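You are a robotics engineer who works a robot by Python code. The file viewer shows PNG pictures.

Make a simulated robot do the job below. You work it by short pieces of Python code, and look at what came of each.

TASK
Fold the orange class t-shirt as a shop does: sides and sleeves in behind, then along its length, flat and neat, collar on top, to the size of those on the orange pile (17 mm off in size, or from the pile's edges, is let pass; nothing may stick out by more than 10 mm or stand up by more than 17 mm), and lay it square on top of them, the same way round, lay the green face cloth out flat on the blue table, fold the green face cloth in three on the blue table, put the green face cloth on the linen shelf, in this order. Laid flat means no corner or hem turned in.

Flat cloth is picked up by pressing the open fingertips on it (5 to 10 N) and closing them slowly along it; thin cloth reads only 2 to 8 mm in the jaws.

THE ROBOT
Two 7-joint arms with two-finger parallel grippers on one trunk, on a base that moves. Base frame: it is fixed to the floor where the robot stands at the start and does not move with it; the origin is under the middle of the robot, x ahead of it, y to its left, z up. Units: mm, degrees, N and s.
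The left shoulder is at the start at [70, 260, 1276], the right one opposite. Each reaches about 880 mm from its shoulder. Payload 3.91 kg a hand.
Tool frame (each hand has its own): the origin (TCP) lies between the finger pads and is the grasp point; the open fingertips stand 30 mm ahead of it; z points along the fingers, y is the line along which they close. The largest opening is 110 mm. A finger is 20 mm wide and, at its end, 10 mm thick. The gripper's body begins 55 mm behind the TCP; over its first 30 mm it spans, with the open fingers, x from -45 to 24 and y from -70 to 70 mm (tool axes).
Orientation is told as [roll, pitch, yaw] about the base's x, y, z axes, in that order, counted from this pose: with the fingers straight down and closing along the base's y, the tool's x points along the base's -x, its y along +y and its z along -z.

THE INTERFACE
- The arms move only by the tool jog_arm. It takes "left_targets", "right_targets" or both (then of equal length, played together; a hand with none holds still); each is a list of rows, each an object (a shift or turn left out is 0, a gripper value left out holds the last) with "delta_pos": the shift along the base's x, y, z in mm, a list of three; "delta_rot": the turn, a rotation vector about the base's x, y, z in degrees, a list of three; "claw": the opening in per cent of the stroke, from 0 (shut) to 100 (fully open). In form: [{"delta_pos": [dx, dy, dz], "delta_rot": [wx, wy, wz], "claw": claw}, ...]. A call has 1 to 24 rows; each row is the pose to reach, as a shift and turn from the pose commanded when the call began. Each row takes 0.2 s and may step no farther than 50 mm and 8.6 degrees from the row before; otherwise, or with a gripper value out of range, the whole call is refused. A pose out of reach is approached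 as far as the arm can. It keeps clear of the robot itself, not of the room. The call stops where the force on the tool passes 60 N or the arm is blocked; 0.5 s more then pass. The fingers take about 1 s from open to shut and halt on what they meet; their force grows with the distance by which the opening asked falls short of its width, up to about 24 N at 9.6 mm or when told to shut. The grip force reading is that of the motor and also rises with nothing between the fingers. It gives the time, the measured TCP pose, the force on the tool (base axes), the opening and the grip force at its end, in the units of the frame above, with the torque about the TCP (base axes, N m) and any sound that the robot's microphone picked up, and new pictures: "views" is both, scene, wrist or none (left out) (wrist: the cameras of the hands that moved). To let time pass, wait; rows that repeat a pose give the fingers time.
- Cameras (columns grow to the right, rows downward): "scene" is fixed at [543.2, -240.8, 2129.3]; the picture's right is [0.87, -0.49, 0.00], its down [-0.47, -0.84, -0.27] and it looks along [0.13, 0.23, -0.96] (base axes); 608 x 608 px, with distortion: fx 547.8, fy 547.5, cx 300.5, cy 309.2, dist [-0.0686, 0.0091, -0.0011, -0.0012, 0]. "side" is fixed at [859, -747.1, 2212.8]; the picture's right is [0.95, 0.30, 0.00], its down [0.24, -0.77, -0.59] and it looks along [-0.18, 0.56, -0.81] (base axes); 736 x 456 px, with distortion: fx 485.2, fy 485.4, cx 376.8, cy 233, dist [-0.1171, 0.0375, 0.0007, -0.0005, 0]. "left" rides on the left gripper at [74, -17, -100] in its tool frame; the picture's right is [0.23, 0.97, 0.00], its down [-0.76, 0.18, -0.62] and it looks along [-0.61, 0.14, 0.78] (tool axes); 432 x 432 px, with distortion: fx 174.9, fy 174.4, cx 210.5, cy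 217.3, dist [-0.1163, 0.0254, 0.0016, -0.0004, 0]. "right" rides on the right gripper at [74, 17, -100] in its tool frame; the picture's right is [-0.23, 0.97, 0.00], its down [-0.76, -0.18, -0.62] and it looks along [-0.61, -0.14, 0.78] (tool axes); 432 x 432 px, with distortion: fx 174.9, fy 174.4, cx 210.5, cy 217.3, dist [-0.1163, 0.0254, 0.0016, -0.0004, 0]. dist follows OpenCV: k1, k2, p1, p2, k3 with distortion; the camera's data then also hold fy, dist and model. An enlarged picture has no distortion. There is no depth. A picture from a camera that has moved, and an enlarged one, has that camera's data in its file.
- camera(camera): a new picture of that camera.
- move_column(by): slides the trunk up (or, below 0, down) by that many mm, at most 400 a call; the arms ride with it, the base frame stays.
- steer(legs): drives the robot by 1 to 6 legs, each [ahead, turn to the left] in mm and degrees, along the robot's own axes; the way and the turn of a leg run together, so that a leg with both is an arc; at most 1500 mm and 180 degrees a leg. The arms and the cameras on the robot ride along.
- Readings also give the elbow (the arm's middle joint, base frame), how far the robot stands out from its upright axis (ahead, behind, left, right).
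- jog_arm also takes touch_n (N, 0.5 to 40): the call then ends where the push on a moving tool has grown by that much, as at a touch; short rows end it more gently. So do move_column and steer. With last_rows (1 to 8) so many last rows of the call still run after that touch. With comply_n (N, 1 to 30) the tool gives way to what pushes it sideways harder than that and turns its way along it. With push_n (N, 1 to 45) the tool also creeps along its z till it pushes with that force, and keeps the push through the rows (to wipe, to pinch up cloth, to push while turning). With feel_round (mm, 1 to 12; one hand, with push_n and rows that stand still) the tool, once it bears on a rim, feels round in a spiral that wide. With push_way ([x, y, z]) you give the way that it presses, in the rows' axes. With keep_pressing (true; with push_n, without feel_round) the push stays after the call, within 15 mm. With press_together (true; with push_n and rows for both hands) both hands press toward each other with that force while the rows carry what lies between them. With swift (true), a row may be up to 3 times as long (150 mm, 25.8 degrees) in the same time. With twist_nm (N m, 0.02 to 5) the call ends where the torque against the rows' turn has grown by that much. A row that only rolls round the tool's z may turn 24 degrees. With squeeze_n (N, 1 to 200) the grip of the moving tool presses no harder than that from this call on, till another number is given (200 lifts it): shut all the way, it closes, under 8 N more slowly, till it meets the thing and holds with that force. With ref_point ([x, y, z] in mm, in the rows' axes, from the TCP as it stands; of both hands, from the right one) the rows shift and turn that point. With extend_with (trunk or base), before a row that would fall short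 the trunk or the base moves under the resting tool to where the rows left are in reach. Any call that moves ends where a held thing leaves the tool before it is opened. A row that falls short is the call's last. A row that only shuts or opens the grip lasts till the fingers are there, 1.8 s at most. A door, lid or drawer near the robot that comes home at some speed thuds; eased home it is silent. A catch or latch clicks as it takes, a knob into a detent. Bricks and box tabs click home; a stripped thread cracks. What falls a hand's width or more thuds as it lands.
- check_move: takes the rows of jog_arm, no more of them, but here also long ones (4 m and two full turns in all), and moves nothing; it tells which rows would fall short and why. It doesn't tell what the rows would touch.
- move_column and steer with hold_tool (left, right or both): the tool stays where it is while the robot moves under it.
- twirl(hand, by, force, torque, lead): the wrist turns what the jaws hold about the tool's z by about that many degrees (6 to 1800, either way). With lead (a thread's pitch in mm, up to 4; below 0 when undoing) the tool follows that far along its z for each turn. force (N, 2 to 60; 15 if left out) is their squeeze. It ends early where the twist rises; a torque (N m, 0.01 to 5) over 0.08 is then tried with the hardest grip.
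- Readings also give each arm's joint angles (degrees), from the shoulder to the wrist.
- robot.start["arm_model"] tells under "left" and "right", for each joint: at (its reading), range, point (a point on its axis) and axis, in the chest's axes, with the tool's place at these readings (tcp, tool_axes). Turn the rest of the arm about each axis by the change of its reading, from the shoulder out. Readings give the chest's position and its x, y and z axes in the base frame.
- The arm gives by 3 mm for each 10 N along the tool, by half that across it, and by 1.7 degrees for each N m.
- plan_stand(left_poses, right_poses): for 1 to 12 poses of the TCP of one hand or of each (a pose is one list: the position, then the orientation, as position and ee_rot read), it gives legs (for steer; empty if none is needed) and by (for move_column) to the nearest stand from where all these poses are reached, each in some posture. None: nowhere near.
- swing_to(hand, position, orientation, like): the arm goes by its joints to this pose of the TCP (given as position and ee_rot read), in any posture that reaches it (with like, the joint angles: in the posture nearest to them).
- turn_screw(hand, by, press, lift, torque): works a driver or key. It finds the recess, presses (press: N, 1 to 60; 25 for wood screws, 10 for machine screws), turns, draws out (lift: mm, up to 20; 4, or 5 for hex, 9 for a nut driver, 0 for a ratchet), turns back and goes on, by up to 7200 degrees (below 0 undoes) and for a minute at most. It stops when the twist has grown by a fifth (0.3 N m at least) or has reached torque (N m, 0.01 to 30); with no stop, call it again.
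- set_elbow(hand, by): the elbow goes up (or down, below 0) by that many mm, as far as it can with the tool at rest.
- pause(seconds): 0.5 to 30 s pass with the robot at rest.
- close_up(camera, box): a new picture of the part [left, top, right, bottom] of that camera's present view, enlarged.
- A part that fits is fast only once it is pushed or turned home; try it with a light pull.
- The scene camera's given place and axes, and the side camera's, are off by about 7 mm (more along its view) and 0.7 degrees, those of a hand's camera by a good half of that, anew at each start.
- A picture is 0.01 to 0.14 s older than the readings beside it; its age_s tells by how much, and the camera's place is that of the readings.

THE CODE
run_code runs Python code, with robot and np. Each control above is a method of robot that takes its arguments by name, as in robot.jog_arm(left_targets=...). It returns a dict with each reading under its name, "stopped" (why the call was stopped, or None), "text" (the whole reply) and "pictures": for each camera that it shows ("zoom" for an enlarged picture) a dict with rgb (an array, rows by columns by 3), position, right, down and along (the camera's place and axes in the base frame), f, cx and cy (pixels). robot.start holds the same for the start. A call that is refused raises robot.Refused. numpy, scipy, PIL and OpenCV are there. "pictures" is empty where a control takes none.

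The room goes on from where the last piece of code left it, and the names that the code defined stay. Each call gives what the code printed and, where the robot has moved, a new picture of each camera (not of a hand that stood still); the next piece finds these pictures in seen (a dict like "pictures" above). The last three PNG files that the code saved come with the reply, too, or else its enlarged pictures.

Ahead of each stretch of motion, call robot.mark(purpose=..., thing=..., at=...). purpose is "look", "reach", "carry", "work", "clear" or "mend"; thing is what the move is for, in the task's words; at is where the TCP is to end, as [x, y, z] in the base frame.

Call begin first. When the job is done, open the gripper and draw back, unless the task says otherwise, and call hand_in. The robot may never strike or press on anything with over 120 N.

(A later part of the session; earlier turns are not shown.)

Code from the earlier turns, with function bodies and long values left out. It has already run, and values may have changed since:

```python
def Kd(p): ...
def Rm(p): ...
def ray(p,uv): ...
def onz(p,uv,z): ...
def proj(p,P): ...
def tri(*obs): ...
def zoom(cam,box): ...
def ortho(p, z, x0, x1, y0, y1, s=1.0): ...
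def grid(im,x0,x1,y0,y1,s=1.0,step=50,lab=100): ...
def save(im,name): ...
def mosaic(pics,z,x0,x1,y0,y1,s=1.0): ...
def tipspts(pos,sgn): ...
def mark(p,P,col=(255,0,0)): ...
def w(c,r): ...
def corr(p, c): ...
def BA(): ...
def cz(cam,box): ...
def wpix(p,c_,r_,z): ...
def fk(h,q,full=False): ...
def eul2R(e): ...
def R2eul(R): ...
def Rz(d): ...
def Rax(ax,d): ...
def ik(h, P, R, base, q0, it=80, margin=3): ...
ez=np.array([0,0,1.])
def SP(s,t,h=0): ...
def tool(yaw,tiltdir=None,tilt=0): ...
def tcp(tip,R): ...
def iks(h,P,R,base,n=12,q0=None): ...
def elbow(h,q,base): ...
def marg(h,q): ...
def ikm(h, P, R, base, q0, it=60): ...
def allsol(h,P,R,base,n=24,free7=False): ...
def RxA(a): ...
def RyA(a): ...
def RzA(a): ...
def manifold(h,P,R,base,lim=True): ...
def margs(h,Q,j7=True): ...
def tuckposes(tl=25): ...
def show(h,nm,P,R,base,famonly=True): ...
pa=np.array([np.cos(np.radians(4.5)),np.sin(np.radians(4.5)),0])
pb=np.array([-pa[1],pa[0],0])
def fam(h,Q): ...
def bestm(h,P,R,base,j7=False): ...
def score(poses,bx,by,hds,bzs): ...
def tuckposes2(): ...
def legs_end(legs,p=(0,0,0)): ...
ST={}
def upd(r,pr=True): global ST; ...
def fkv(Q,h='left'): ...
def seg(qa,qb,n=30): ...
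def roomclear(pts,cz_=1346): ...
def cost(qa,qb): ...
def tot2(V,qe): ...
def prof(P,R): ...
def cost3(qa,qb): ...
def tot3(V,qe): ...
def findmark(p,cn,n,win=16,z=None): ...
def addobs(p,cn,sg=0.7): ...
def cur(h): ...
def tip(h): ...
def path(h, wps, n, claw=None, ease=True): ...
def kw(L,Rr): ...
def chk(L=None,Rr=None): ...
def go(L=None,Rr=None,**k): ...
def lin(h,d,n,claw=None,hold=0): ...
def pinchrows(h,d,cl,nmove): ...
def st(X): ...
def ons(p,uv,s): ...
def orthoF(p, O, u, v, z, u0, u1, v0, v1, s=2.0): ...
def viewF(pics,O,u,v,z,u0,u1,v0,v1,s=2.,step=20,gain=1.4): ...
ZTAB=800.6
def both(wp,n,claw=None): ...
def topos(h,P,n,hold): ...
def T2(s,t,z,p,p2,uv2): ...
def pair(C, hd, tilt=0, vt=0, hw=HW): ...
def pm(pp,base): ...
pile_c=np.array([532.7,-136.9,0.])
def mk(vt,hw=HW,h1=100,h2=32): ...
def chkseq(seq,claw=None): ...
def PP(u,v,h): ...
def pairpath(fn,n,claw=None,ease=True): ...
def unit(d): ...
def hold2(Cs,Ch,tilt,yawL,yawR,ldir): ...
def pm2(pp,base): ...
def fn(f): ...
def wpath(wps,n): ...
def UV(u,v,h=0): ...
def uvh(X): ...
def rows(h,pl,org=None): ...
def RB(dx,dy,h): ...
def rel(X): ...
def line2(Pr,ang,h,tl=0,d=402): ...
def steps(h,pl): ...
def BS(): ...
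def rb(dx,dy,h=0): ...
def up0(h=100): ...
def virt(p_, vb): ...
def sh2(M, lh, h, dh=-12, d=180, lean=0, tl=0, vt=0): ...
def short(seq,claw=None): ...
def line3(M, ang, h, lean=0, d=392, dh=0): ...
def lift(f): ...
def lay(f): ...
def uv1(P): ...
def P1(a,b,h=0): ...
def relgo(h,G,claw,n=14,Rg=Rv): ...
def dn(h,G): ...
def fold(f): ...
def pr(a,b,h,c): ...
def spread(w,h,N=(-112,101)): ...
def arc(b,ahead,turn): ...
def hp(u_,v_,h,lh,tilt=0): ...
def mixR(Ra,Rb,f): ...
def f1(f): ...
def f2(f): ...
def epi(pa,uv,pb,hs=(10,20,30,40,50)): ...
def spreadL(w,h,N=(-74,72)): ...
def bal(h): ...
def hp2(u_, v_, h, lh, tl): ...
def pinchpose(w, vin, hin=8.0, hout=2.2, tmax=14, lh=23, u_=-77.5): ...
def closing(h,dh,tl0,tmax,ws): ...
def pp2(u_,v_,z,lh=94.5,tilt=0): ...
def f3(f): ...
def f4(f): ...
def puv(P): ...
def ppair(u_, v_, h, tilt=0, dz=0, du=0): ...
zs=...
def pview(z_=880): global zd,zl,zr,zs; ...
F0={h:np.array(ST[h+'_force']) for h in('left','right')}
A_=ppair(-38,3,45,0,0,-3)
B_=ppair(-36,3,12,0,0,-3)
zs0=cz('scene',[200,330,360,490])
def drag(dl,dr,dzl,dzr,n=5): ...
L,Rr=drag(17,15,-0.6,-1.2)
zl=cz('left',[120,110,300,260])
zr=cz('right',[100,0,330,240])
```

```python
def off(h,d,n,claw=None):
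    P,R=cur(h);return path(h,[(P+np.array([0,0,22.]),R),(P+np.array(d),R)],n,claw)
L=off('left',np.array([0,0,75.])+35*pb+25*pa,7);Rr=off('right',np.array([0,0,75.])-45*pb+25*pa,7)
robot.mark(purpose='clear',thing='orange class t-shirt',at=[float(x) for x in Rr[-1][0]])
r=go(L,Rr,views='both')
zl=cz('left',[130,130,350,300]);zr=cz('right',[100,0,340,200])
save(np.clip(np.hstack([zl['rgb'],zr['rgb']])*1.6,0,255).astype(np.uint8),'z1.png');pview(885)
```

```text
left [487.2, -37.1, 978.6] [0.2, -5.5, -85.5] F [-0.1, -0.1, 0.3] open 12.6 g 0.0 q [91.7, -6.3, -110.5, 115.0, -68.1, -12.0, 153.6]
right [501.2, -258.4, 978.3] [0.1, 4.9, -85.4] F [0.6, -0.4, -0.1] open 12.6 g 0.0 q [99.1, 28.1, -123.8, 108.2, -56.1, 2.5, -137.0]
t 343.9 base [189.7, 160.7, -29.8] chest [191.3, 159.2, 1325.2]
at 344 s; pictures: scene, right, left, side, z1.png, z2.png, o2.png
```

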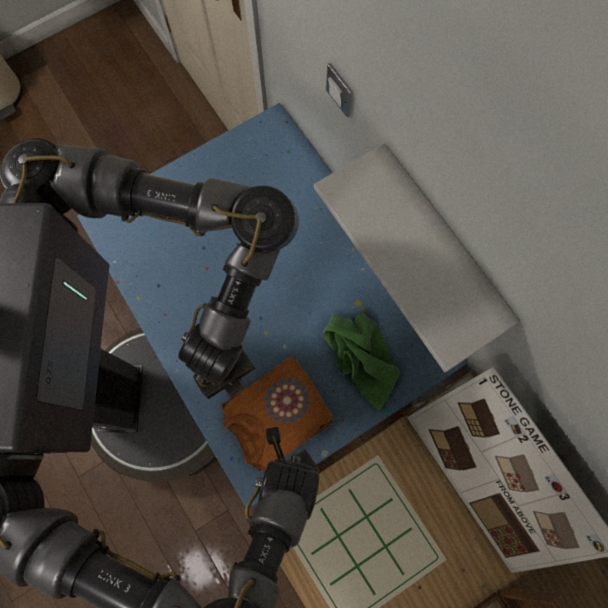

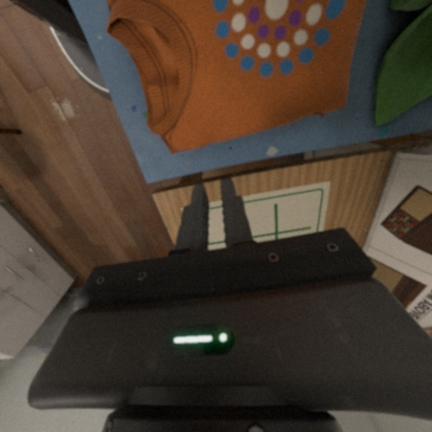

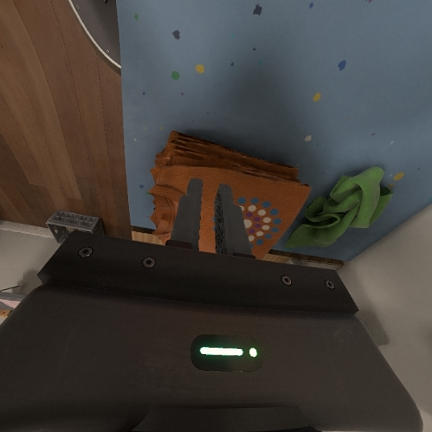

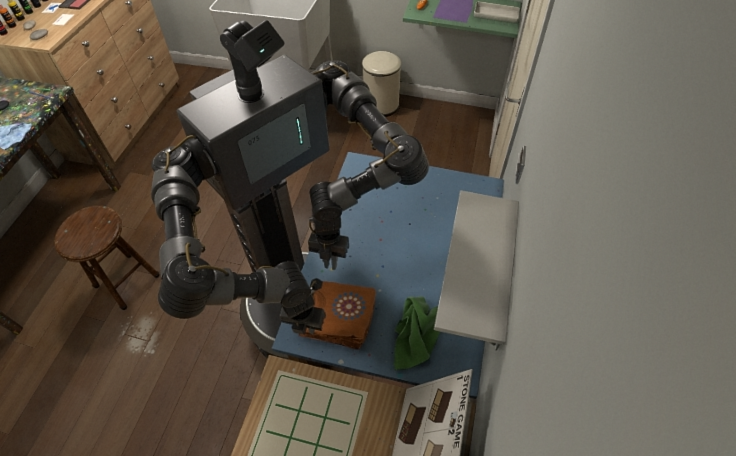

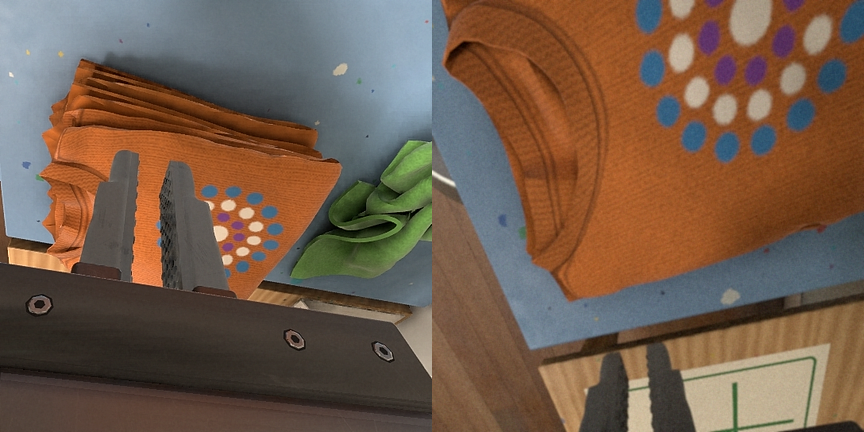

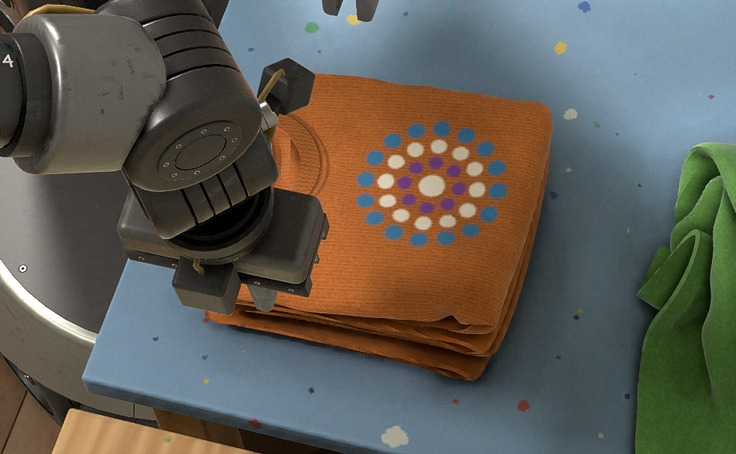

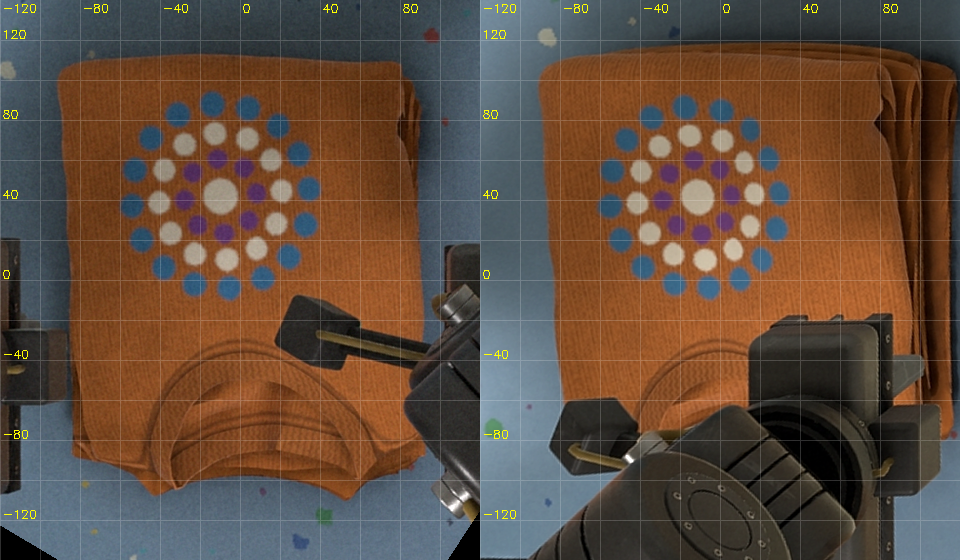

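```python
zs=cz('scene',[212,395,292,475]);zr=cz('right',[95,0,215,165]);zl=cz('left',[140,140,200,240])
save(np.clip(zs['rgb']*1.7,0,255).astype(np.uint8),'z1.png');save(np.clip(zr['rgb']*1.8,0,255).astype(np.uint8),'z2.png');save(np.clip(zl['rgb']*1.8,0,255).astype(np.uint8),'z3.png')
```

```text
at 344 s; pictures: z1.png, z2.png, z3.png
```

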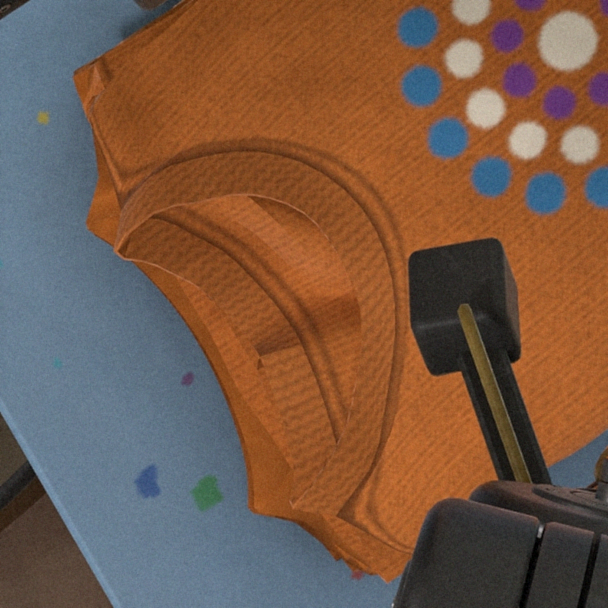

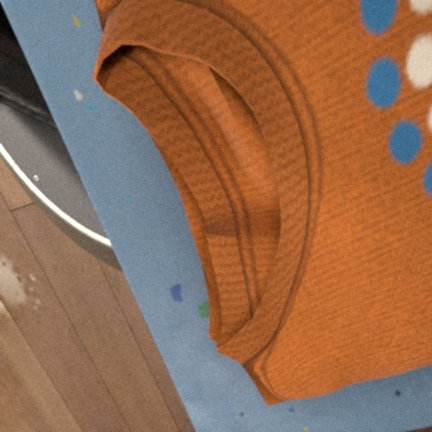

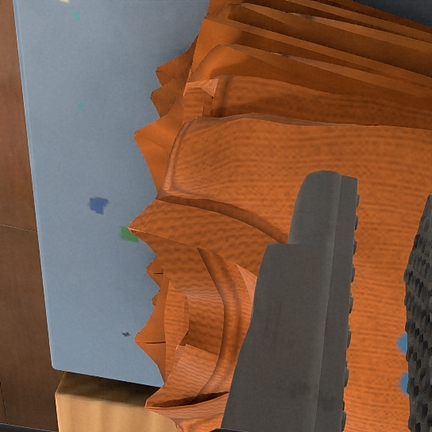

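```python
for nm,obs in [('L tip',((zl,(128,228)),(zr,(95,76)),(zs,(114,250)))),('R tip',((zr,(218,349)),(zs,(292,506)),(zl,(145,406)))),('L neck join',((zr,(124,46)),(zs,(153,215)))),('back neck kink',((zr,(206,234)),(zs,(259,368)))),('front rim',((zr,(211,68)),(zs,(249,197)))),('L sh',((zl,(184,123)),(zs,(84,108)))),('L seam',((zl,(160,194)),(zs,(119,198)))),('dot',((zr,(382,82)),(zs,(447,138)))),('dot',((zr,(405,142)),(zs,(492,176)))),('R seam',((zr,(244,365)),(zs,(338,516)))),('back edge',((zr,(148,126)),(zs,(198,288))))]:
    X,e=tri(*obs);print(nm,puv(X),e)
```

```text
L tip [-105.2  -32.5   26.3] [0.7, 1.4, 0.7]
R tip [-100.2   58.7   24.2] [1.3, 0.7, 0.7]
L neck join [-89.7 -33.7  32.8] [1.0, 1.0]
back neck kink [-85.5  19.8  33.6] [1.0, 1.0]
front rim [-63.4 -22.7  30.8] [1.0, 1.0]
L sh [-89.6 -73.4  24.8] [0.7, 0.7]
L seam [-95.7 -45.3  22. ] [0.1, 0.1]
dot [-5.3 -6.6 22.5] [1.5, 1.5]
dot [ 0.4  9.9 18.8] [1.2, 1.2]
R seam [-89.3  68.4  31.8] [0.5, 0.5]
back edge [-87.1  -7.8  50.4] [0.7, 0.7]
at 344 s; pictures: none, as the robot has not moved
```

```python
zs=cz('scene',[310,300,425,415]);zd=cz('side',[380,288,455,375]);zl2=cz('left',[280,160,400,260])
save(np.clip(zs['rgb']*2.0,0,255).astype(np.uint8),'z1.png');save(np.clip(zd['rgb']*2.0,0,255).astype(np.uint8),'z2.png');save(np.clip(zl2['rgb']*2.0,0,255).astype(np.uint8),'z3.png')
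```

```text
at 344 s; pictures: z1.png, z2.png, z3.png
```

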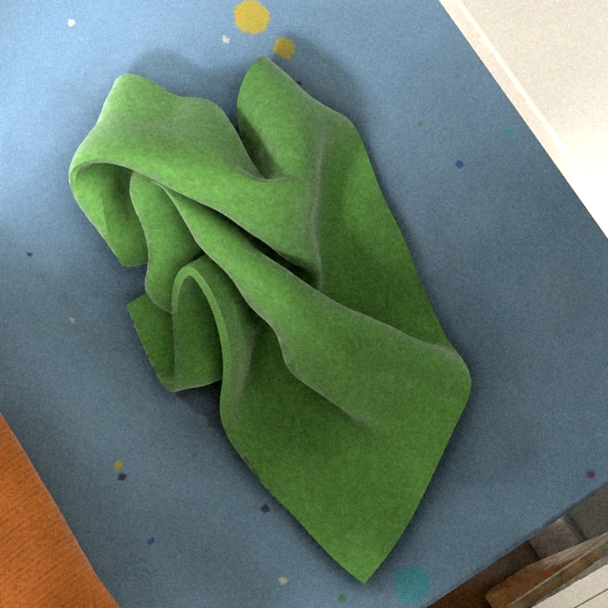

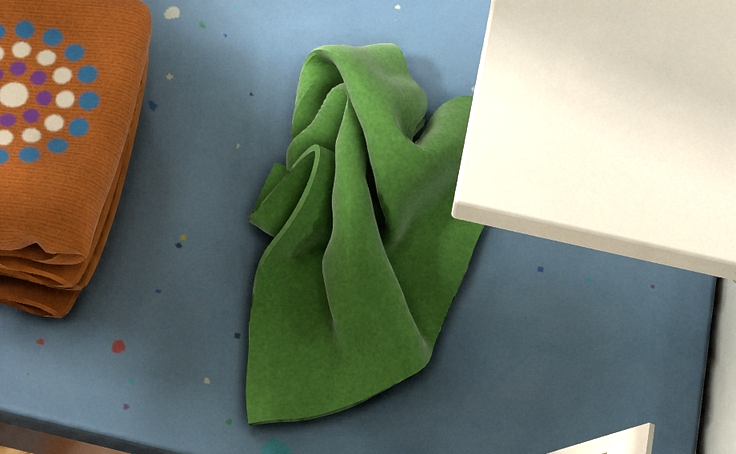

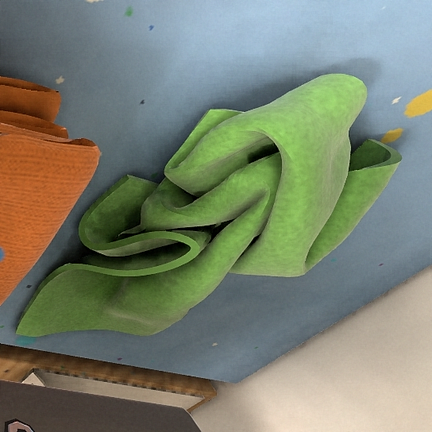

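```python
pts=[('A',((zs,(366,583)),(zd,(248,424)),(zl2,(17,335)))),('B',((zs,(127,302)),(zd,(274,164)),(zl2,(127,176)))),('fold',((zs,(175,391)),(zd,(250,218)),(zl2,(82,228)))),('loop',((zs,(190,266)),(zd,(316,147)),(zl2,(198,245)))),('bend',((zs,(222,420)),(zd,(258,266)),(zl2,(62,267)))),('Bin',((zs,(146,292)),(zd,(287,165)),(zl2,(157,183)))),('C?',((zs,(124,266)),(zd,(292,135)),(zl2,(207,110)))),('far',((zs,(470,378)),(zd,(429,362))))]
GX={}
for nm,obs in pts:
    X,e=tri(*obs);GX[nm]=X;print(nm,X.round(0),e)
print(sum(np.linalg.norm(GX[a_]-GX[b_]) for a_,b_ in[('A','bend'),('bend','loop'),('loop','fold'),('fold','B')]))
save(viewF([zs],np.zeros(3),np.array([1,0,0.]),np.array([0,-1,0.]),ZTAB+5,660,900,-40,270,s=3,step=20,gain=2),'o1.png')
```

```text
A [ 758. -245.  806.] [0.6, 0.5, 0.7]
B [727. -80. 803.] [0.8, 0.5, 0.5]
fold [ 724. -125.  809.] [3.5, 2.5, 1.7]
loop [753. -85. 852.] [0.9, 1.0, 0.6]
bend [ 735. -153.  813.] [3.3, 1.4, 4.5]
Bin [737. -79. 810.] [2.0, 3.2, 4.9]
C? [737. -48. 790.] [14.6, 7.5, 18.9]
far [ 846. -188.  828.] [3.1, 3.1]
284.6748571865621
at 344 s; pictures: o1.png
```

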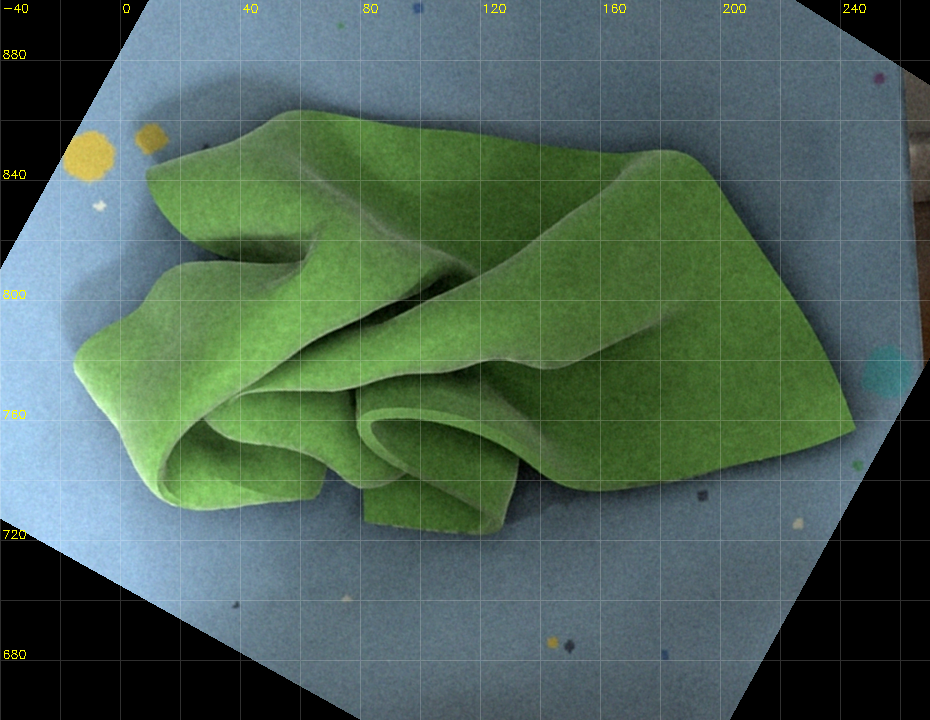

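```python
zs=cz('scene',[390,340,520,470]);zd=cz('side',[380,350,500,456])
save(zs['rgb'],'z1.png');save(zd['rgb'],'z2.png')
```

```text
at 344 s; pictures: z1.png, z2.png
```

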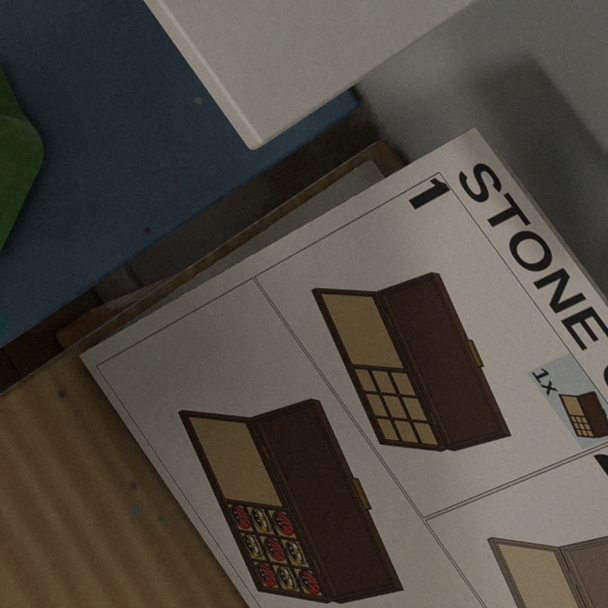

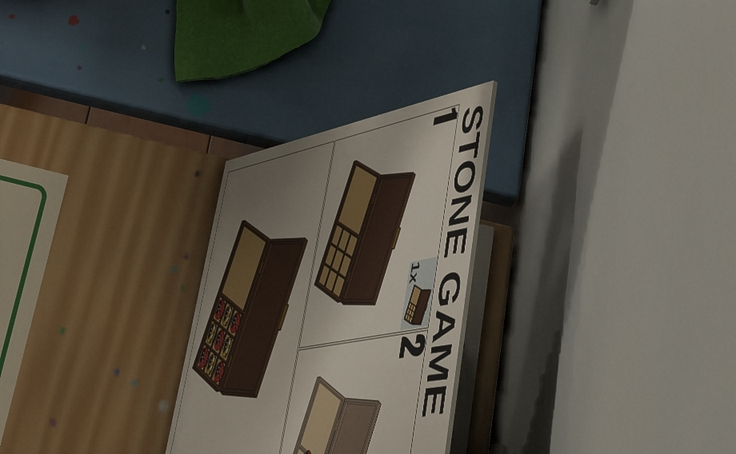

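```python
print(tri((zs,(80,356)),(zd,(226,160))),tri((zs,(476,127)),(zd,(496,81))))
print(tri((zs,(356,96)),(zd,(519,195))),tri((zs,(252,149)),(cz('side',[380,288,455,375]),(454,203))))
B,hd=BS()
def gp(x,y,h,yaw,ld=0,ln=0): R=tool(yaw,unit(ld),ln);return (tcp(np.array([x,y,ZTAB+h]),R),R)
for ahead in (0,40,80):
  for ln in (10,20):
    vb=arc((B[0],B[1],hd),ahead,0)
    Lp=gp(600,60,120,272);seq=[{'left':Lp,'right':gp(560,-230,150,220)}]
    seq+=[virt(p_,vb) for p_ in [{'left':gp(650,40,120,272),'right':gp(765,-218,60,162,162,ln)},{'left':gp(650,40,120,272),'right':gp(765,-218,3,162,162,ln)},{'left':gp(690,0,100,272),'right':gp(735,-285,130,162,162,ln)},{'left':gp(738,-100,3,272),'right':gp(735,-285,130,162,162,ln)}]]
    print(ahead,np.round(vb),ln,short(seq))
```

```text
(array([ 807.4, -291.4,  811.4]), [0.6, 0.6]) (array([ 957.5, -281. , 1067.6]), [0.9, 0.9])
(array([1014. , -246.9,  796.2]), [0.4, 0.4]) (array([ 842. , -241.6, 1154.4]), [1.6, 1.6])
0 [190. 161. -30.] 10 right hand: row 3 (row 3: joint 3 at its end; short by 29.0 mm and 0.0 degrees
0 [190. 161. -30.] 20 every row is in reach
40 [224. 141. -30.] 10 every row is in reach
40 [224. 141. -30.] 20 every row is in reach
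80 [259. 121. -30.] 10 every row is in reach
80 [259. 121. -30.] 20 every row is in reach
at 344 s; pictures: scene, side, 645_zoom.png
```

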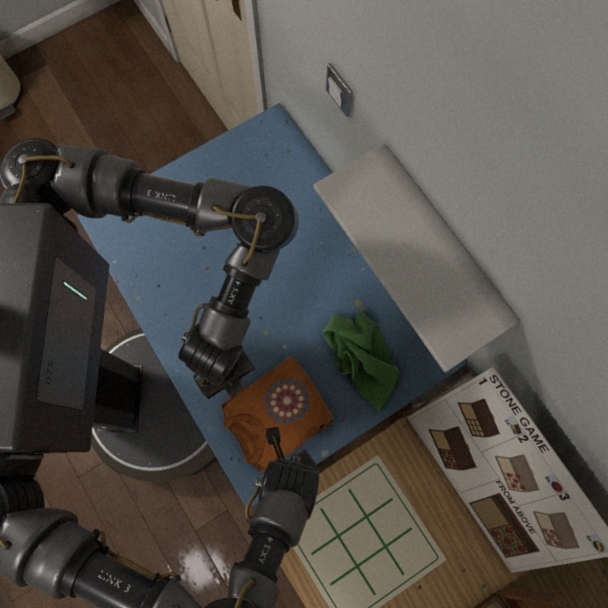

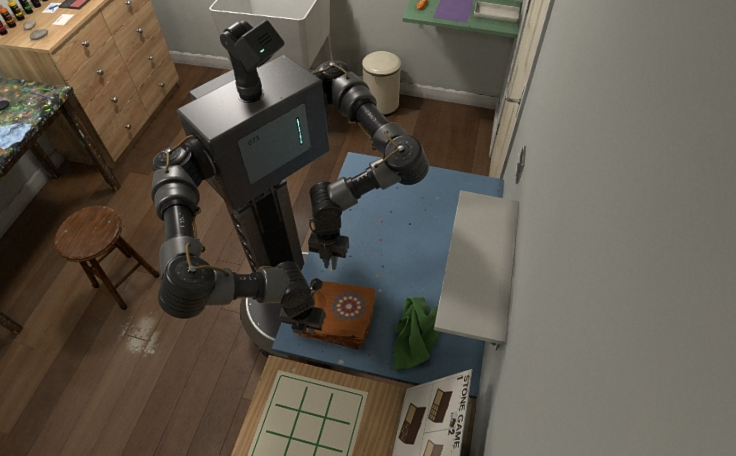

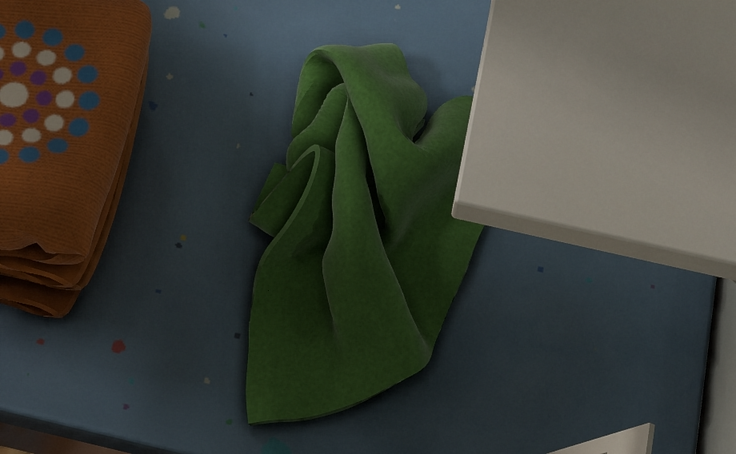

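```python
F0={h:np.array(ST[h+'_force']) for h in('left','right')}
Rn=tool(274.5)
Rr=path('right',[(tcp(PP(-64,5,60),Rn),Rn),(tcp(PP(-68,-4,34),Rn),Rn),(tcp(PP(-68,-4,17),Rn),Rn)],12,[4]*12)
L=path('left',[gp(610,60,130,272)],9,[30]*9);L+=[L[-1]]*3
print(steps('left',L),steps('right',Rr));c=chk(L,Rr)
if 'every row' in c['text']:
    robot.mark(purpose='work',thing='orange class t-shirt',at=[float(x) for x in Rr[-1][0]])
    r=go(L,Rr);print(np.array(ST['right_force'])-F0['right'],puv(tip('right')))
    r=go(None,lin('right',-16*pa,5),views='both');print(np.array(ST['right_force'])-F0['right'],puv(tip('right')))
    zr=cz('right',[110,60,310,260]);save(np.clip(zr['rgb']*1.6,0,255).astype(np.uint8),'z1.png');pview(885)
```

```text
(np.float64(21.3), np.float64(0.8)) (np.float64(19.8), np.float64(0.6))
every row is in reach
left [610.0, 60.4, 960.8] [-0.2, 0.1, -87.8] F [0.4, -0.2, 0.1] open 32.8 g 0.1 q [92.4, 15.1, -116.3, 116.5, -65.8, -8.9, 131.0]
right [465.1, -137.8, 903.9] [-0.2, 0.0, -85.6] F [0.4, -0.6, 0.6] open 3.4 g 0.1 q [87.6, 11.9, -124.1, 115.5, -59.1, -16.1, -114.5]
t 346.7 base [189.7, 160.7, -29.8] chest [191.5, 159.3, 1324.8]
[-0.2 -0.2  0.7] [-67.6  -4.4  16.9]
left [610.0, 60.0, 960.9] [-0.2, 0.1, -87.8] F [0.5, -0.1, 0.3] open 32.8 g 0.0 q [92.3, 15.0, -116.3, 116.4, -65.7, -8.9, 130.9]
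right [449.0, -139.4, 903.5] [-0.1, 0.0, -85.6] F [0.8, -0.2, 0.1] open 3.4 g 0.2 q [87.8, 12.5, -125.7, 118.5, -58.2, -18.2, -112.8]
t 348.0 base [189.7, 160.7, -29.8] chest [191.4, 159.3, 1325.4]
[0.2 0.2 0.2] [-83.7  -4.1  16.5]
at 348 s; pictures: scene, right, left, side, z1.png, z2.png, o2.png
```

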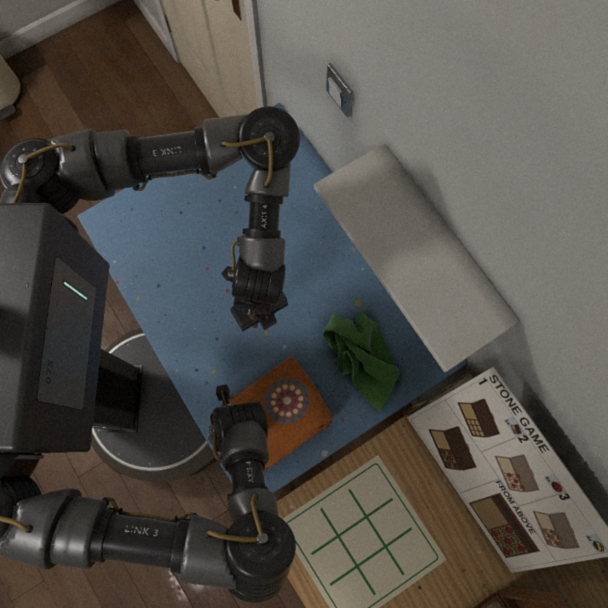

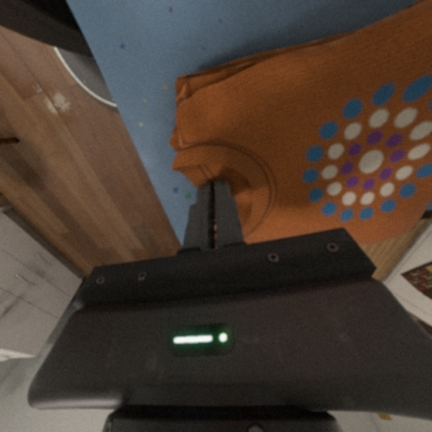

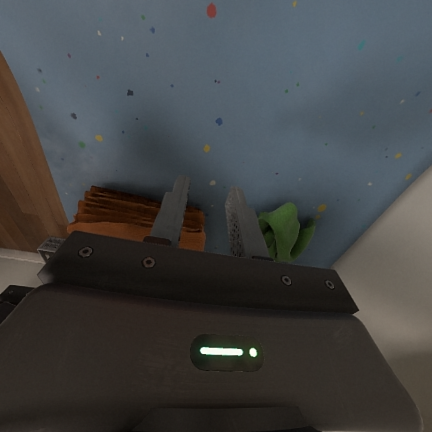

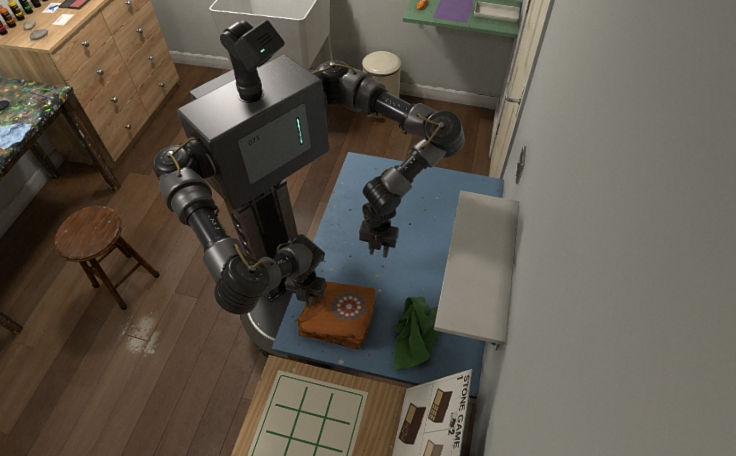

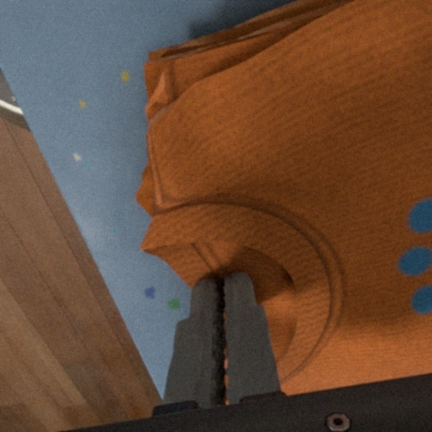

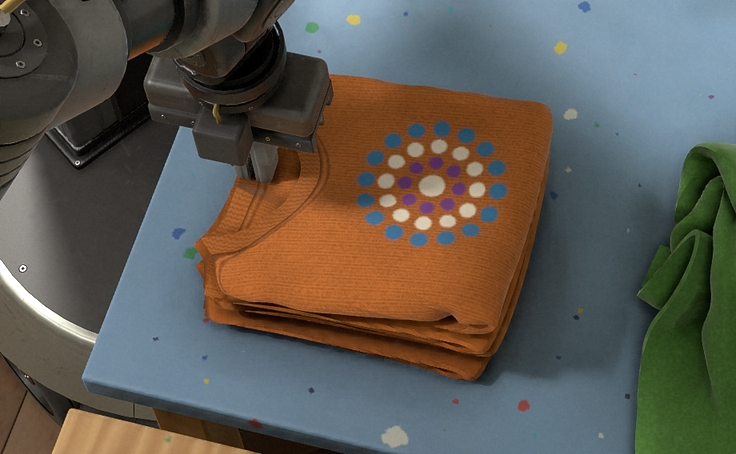

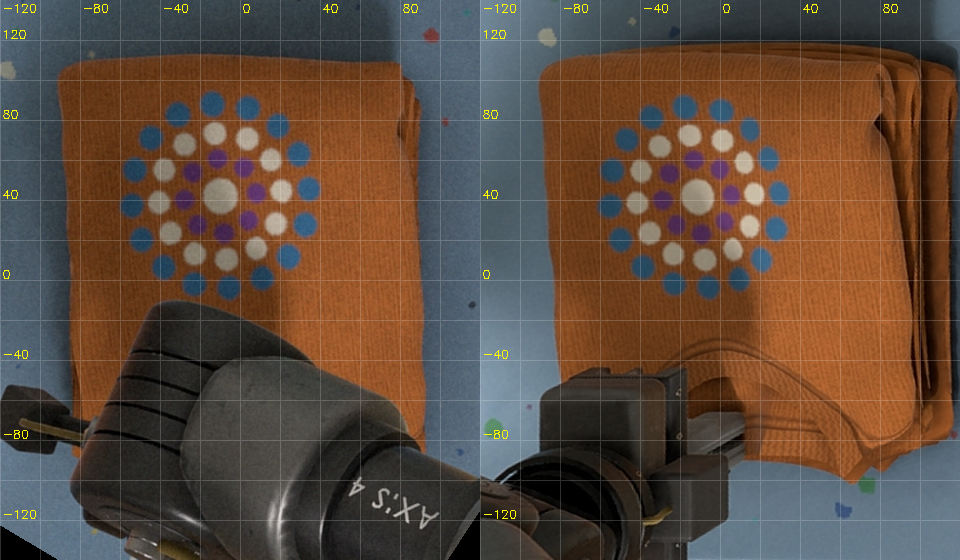

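```python
P,R=cur('right')
GA=gp(775,-218.5,20,158,158,20)
Rr=[(P-4*pa+3*ez,R,4)]
org=ST['right_position'];ST['right_position']=list(Rr[0][0])
Rr+=path('right',[(P-6*pa+45*ez,R),(np.array([600,-190,985.]),mixR(R,GA[1],.6)),gp(765,-217,85,163,158,19),GA],23,(6,34))
ST['right_position']=org
print(steps('right',Rr));c=chk(None,Rr)
if 'every row' in c['text']:
    robot.mark(purpose='reach',thing='green face cloth',at=[float(x) for x in GA[0]])
    r=go(None,Rr,views='both')
    zr=cz('right',[110,90,310,290]);save(np.clip(zr['rgb']*1.7,0,255).astype(np.uint8),'z1.png');pview(885)
```

```text
(np.float64(31.2), np.float64(6.3))
every row is in reach
left [610.0, 60.0, 961.0] [-0.2, 0.1, -87.8] F [0.1, -0.1, 0.2] open 32.8 g 0.3 q [92.2, 15.0, -116.4, 116.4, -65.7, -8.9, 130.9]
right [765.4, -214.6, 849.7] [0.1, 19.9, 158.1] F [0.8, -0.3, 0.5] open 35.8 g 0.0 q [72.0, -10.1, -116.2, 28.8, -47.4, -2.1, -51.2]
t 353.3 base [189.7, 160.7, -29.8] chest [191.4, 159.3, 1326.1]
at 353 s; pictures: scene, right, side, z1.png, z2.png, o2.png
```

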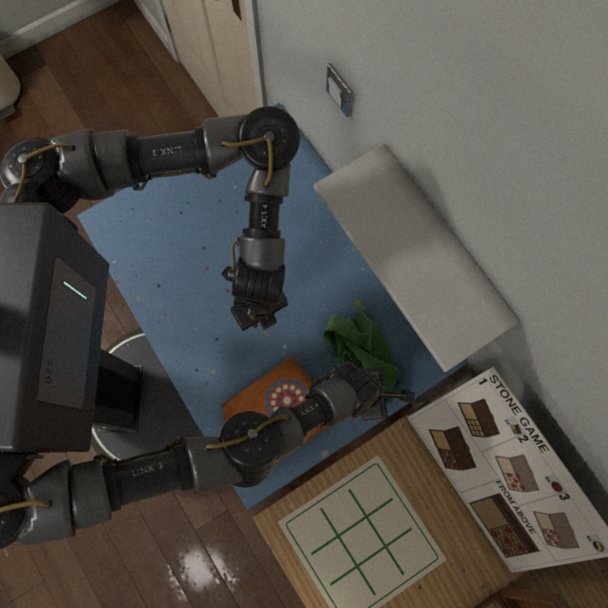

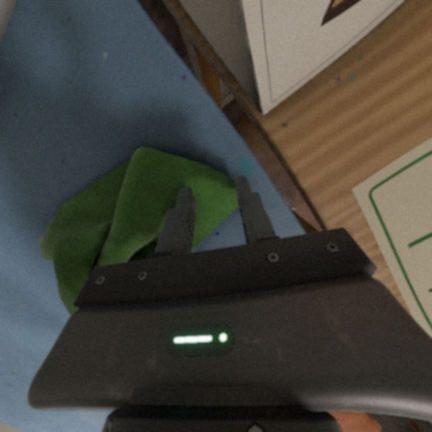

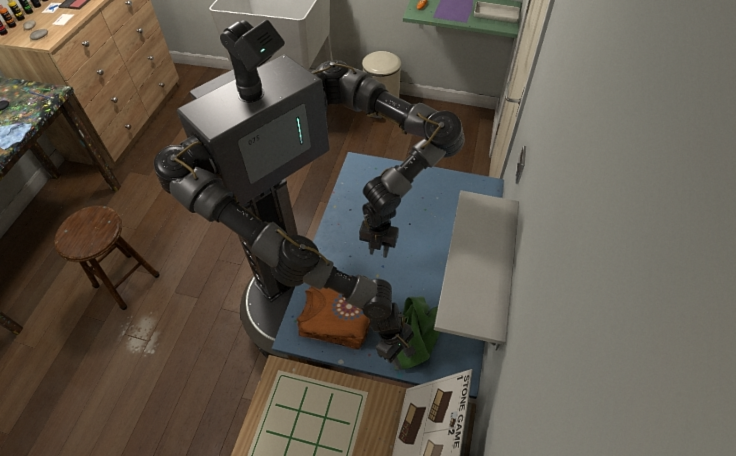

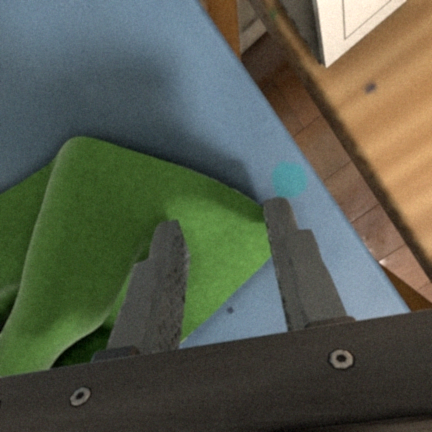

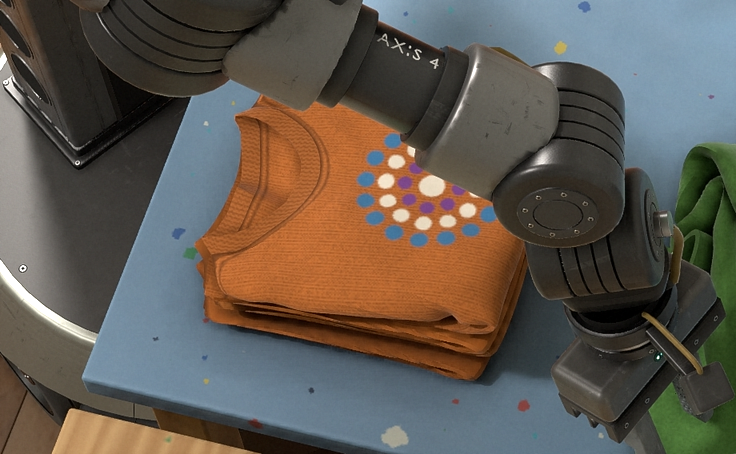

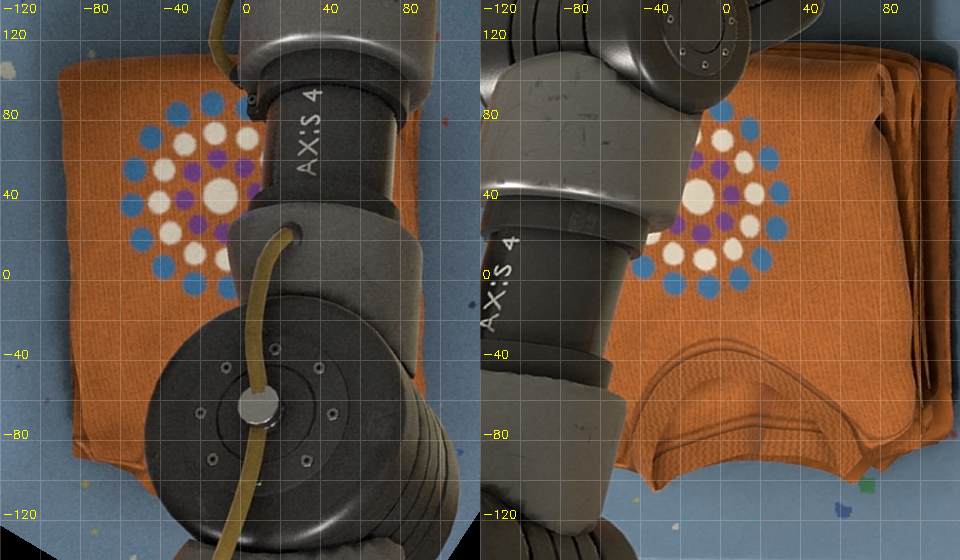

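```python
Rr=lin('right',[0.5,2,-12.5],3,claw=[34]*3)
c=chk(None,Rr+[(Rr[-1][0]-6*ez,Rr[-1][1],34)])
if 'every row' in c['text']:
    r=go(None,Rr)
    r=go(None,lin('right',[0,0,-1.5],1,hold=2),push_n=6);print(tip('right')-[0,0,ZTAB])
    r=go(None,pinchrows('right',[1.5,4,0],[30,26,22,18,14,10,5,0,0],7),push_n=6,views='wrist');print(tip('right')-[0,0,ZTAB])
    zr=cz('right',[150,120,270,240]);save(np.clip(zr['rgb']*1.9,0,255).astype(np.uint8),'z1.png')
```

```text
every row is in reach
left [610.1, 60.2, 960.9] [-0.2, 0.1, -87.8] F [0.0, 0.0, 0.0] open 32.8 g 0.0 q [92.2, 15.0, -116.4, 116.4, -65.7, -8.9, 130.9]
right [765.7, -212.5, 836.7] [0.1, 19.9, 158.1] F [0.4, -0.5, 0.7] open 35.8 g 0.1 q [69.7, -12.8, -118.1, 22.2, -46.1, 0.8, -52.9]
t 354.3 base [189.7, 160.7, -29.8] chest [191.5, 159.5, 1326.1]
left [609.4, 60.6, 961.3] [-0.1, 0.1, -87.8] F [0.2, -0.1, 0.0] open 32.8 g 0.0 q [92.2, 15.0, -116.4, 116.3, -65.7, -9.0, 130.9]
right [767.3, -212.9, 834.9] [0.1, 20.0, 158.1] F [-0.9, -1.6, 5.5] open 35.8 g 0.0 q [68.3, -15.6, -121.1, 15.6, -45.5, 5.0, -53.6]
t 355.0 base [189.7, 160.7, -29.8] chest [190.4, 160.2, 1326.2]
[ 776.8 -216.8    6.1]
left [609.5, 60.5, 961.2] [-0.2, 0.1, -87.8] F [0.4, -0.2, 0.0] open 32.8 g 0.0 q [92.2, 15.0, -116.4, 116.4, -65.7, -8.9, 130.9]
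right [769.5, -208.1, 835.2] [0.1, 20.3, 157.9] F [0.3, -0.2, 6.8] open 0.0 g 18.6 q [68.0, -16.7, -121.6, 14.1, -45.4, 5.4, -53.4]
t 363.4 base [189.7, 160.7, -29.8] chest [190.7, 159.9, 1326.1]
[ 779.1 -212.1    6.5]
at 363 s; pictures: scene, right, side, z1.png
```

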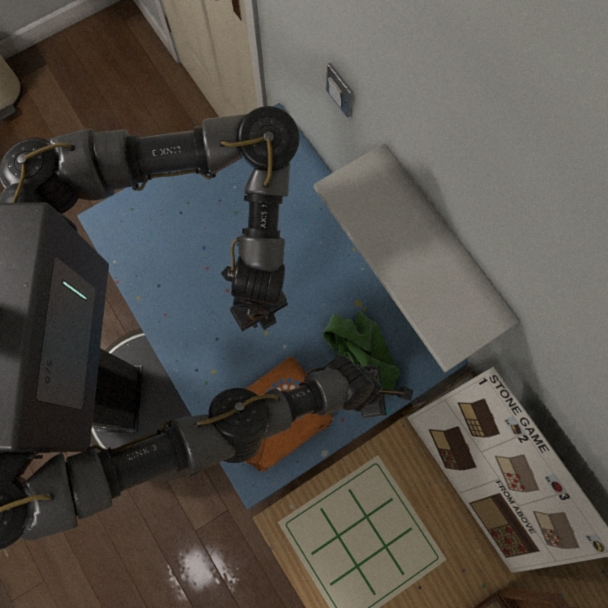

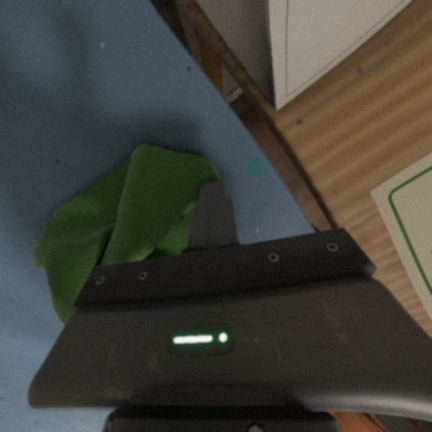

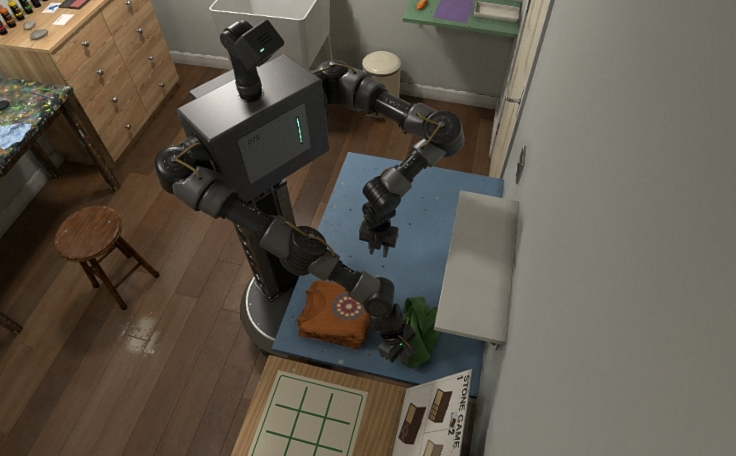

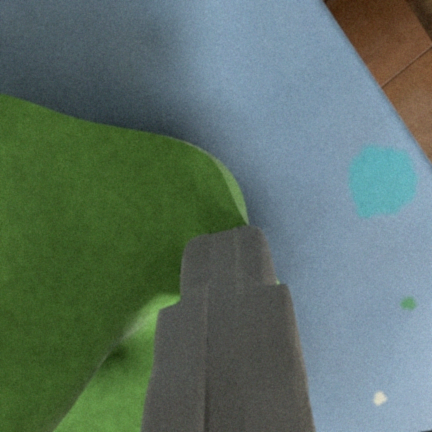

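```python
print(ST['right_wrist_torque'],ST['right_force'])
zs=cz('scene',[310,300,425,415]);zd=cz('side',[375,288,455,375]);zl2=cz('left',[230,180,330,280]);zr=cz('right',[20,120,260,320])
save(np.clip(zd['rgb']*2.0,0,255).astype(np.uint8),'z2.png');save(np.clip(zs['rgb']*2.0,0,255).astype(np.uint8),'z1.png');save(np.clip(zr['rgb']*2.2,0,255).astype(np.uint8),'z3.png')
```

```text
[0.02, 0.06, 0.01] [0.3, -0.2, 6.8]
at 363 s; pictures: z2.png, z1.png, z3.png
```

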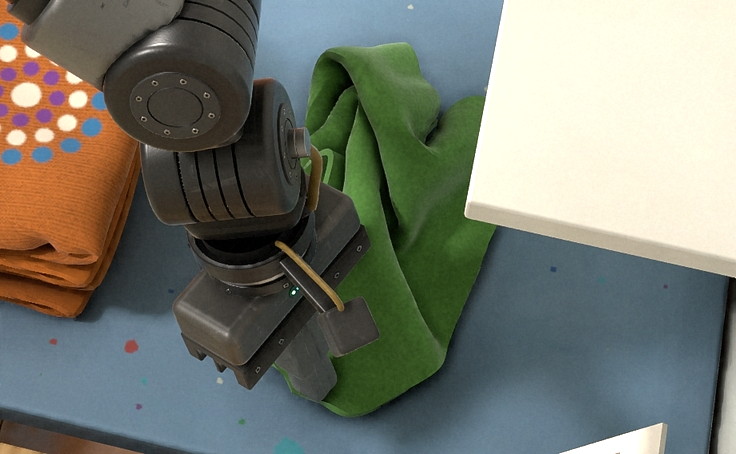

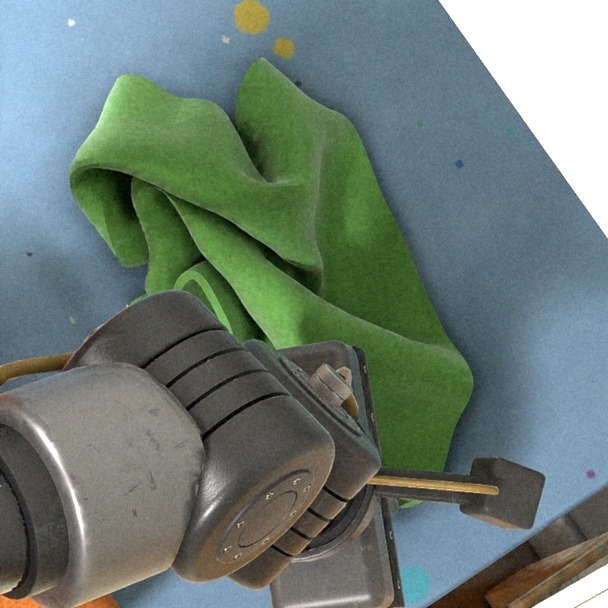

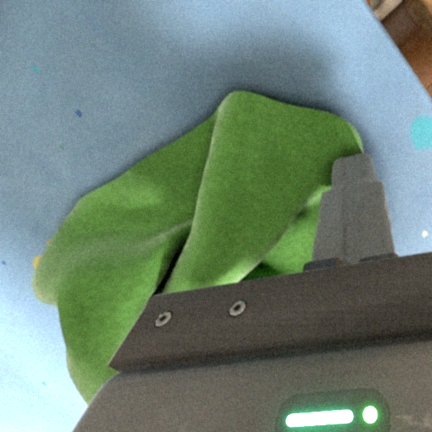

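```python
robot.mark(purpose='mend',thing='green face cloth',at=[767,-215,836])
cd=unit(68)  # closing line, toward the cloth
def Apose(x,y,h,roll,ln=21):
    R=Rax(np.cross(ez,cd),roll)@tool(158,unit(158),ln);return (tcp(np.array([x,y,ZTAB+h]),R),R)
Rr=path('right',[Apose(777,-215,18,0),Apose(773,-222,24,-2)],5,[12,26,38,44,44])
r=go(None,Rr,views='wrist')
zr=cz('right',[130,110,290,270]);save(np.clip(zr['rgb']*1.9,0,255).astype(np.uint8),'z1.png')
save(viewF([zr],np.zeros(3),np.array([1,0,0.]),np.array([0,-1,0.]),ZTAB+4,720,840,160,280,s=5,step=10,gain=2),'o1.png')
```

```text
left [610.0, 60.0, 961.0] [-0.2, 0.1, -87.8] F [0.3, -0.1, 0.3] open 32.8 g 0.1 q [92.3, 15.1, -116.3, 116.4, -65.7, -8.8, 130.9]
right [761.6, -220.1, 850.0] [-1.9, 20.9, 157.1] F [0.6, -0.1, 0.0] open 48.7 g 0.0 q [72.4, -5.7, -112.9, 35.9, -46.1, -6.1, -50.7]
t 364.8 base [189.7, 160.7, -29.8] chest [191.3, 159.2, 1325.2]
at 365 s; pictures: scene, right, side, z1.png, o1.png
```

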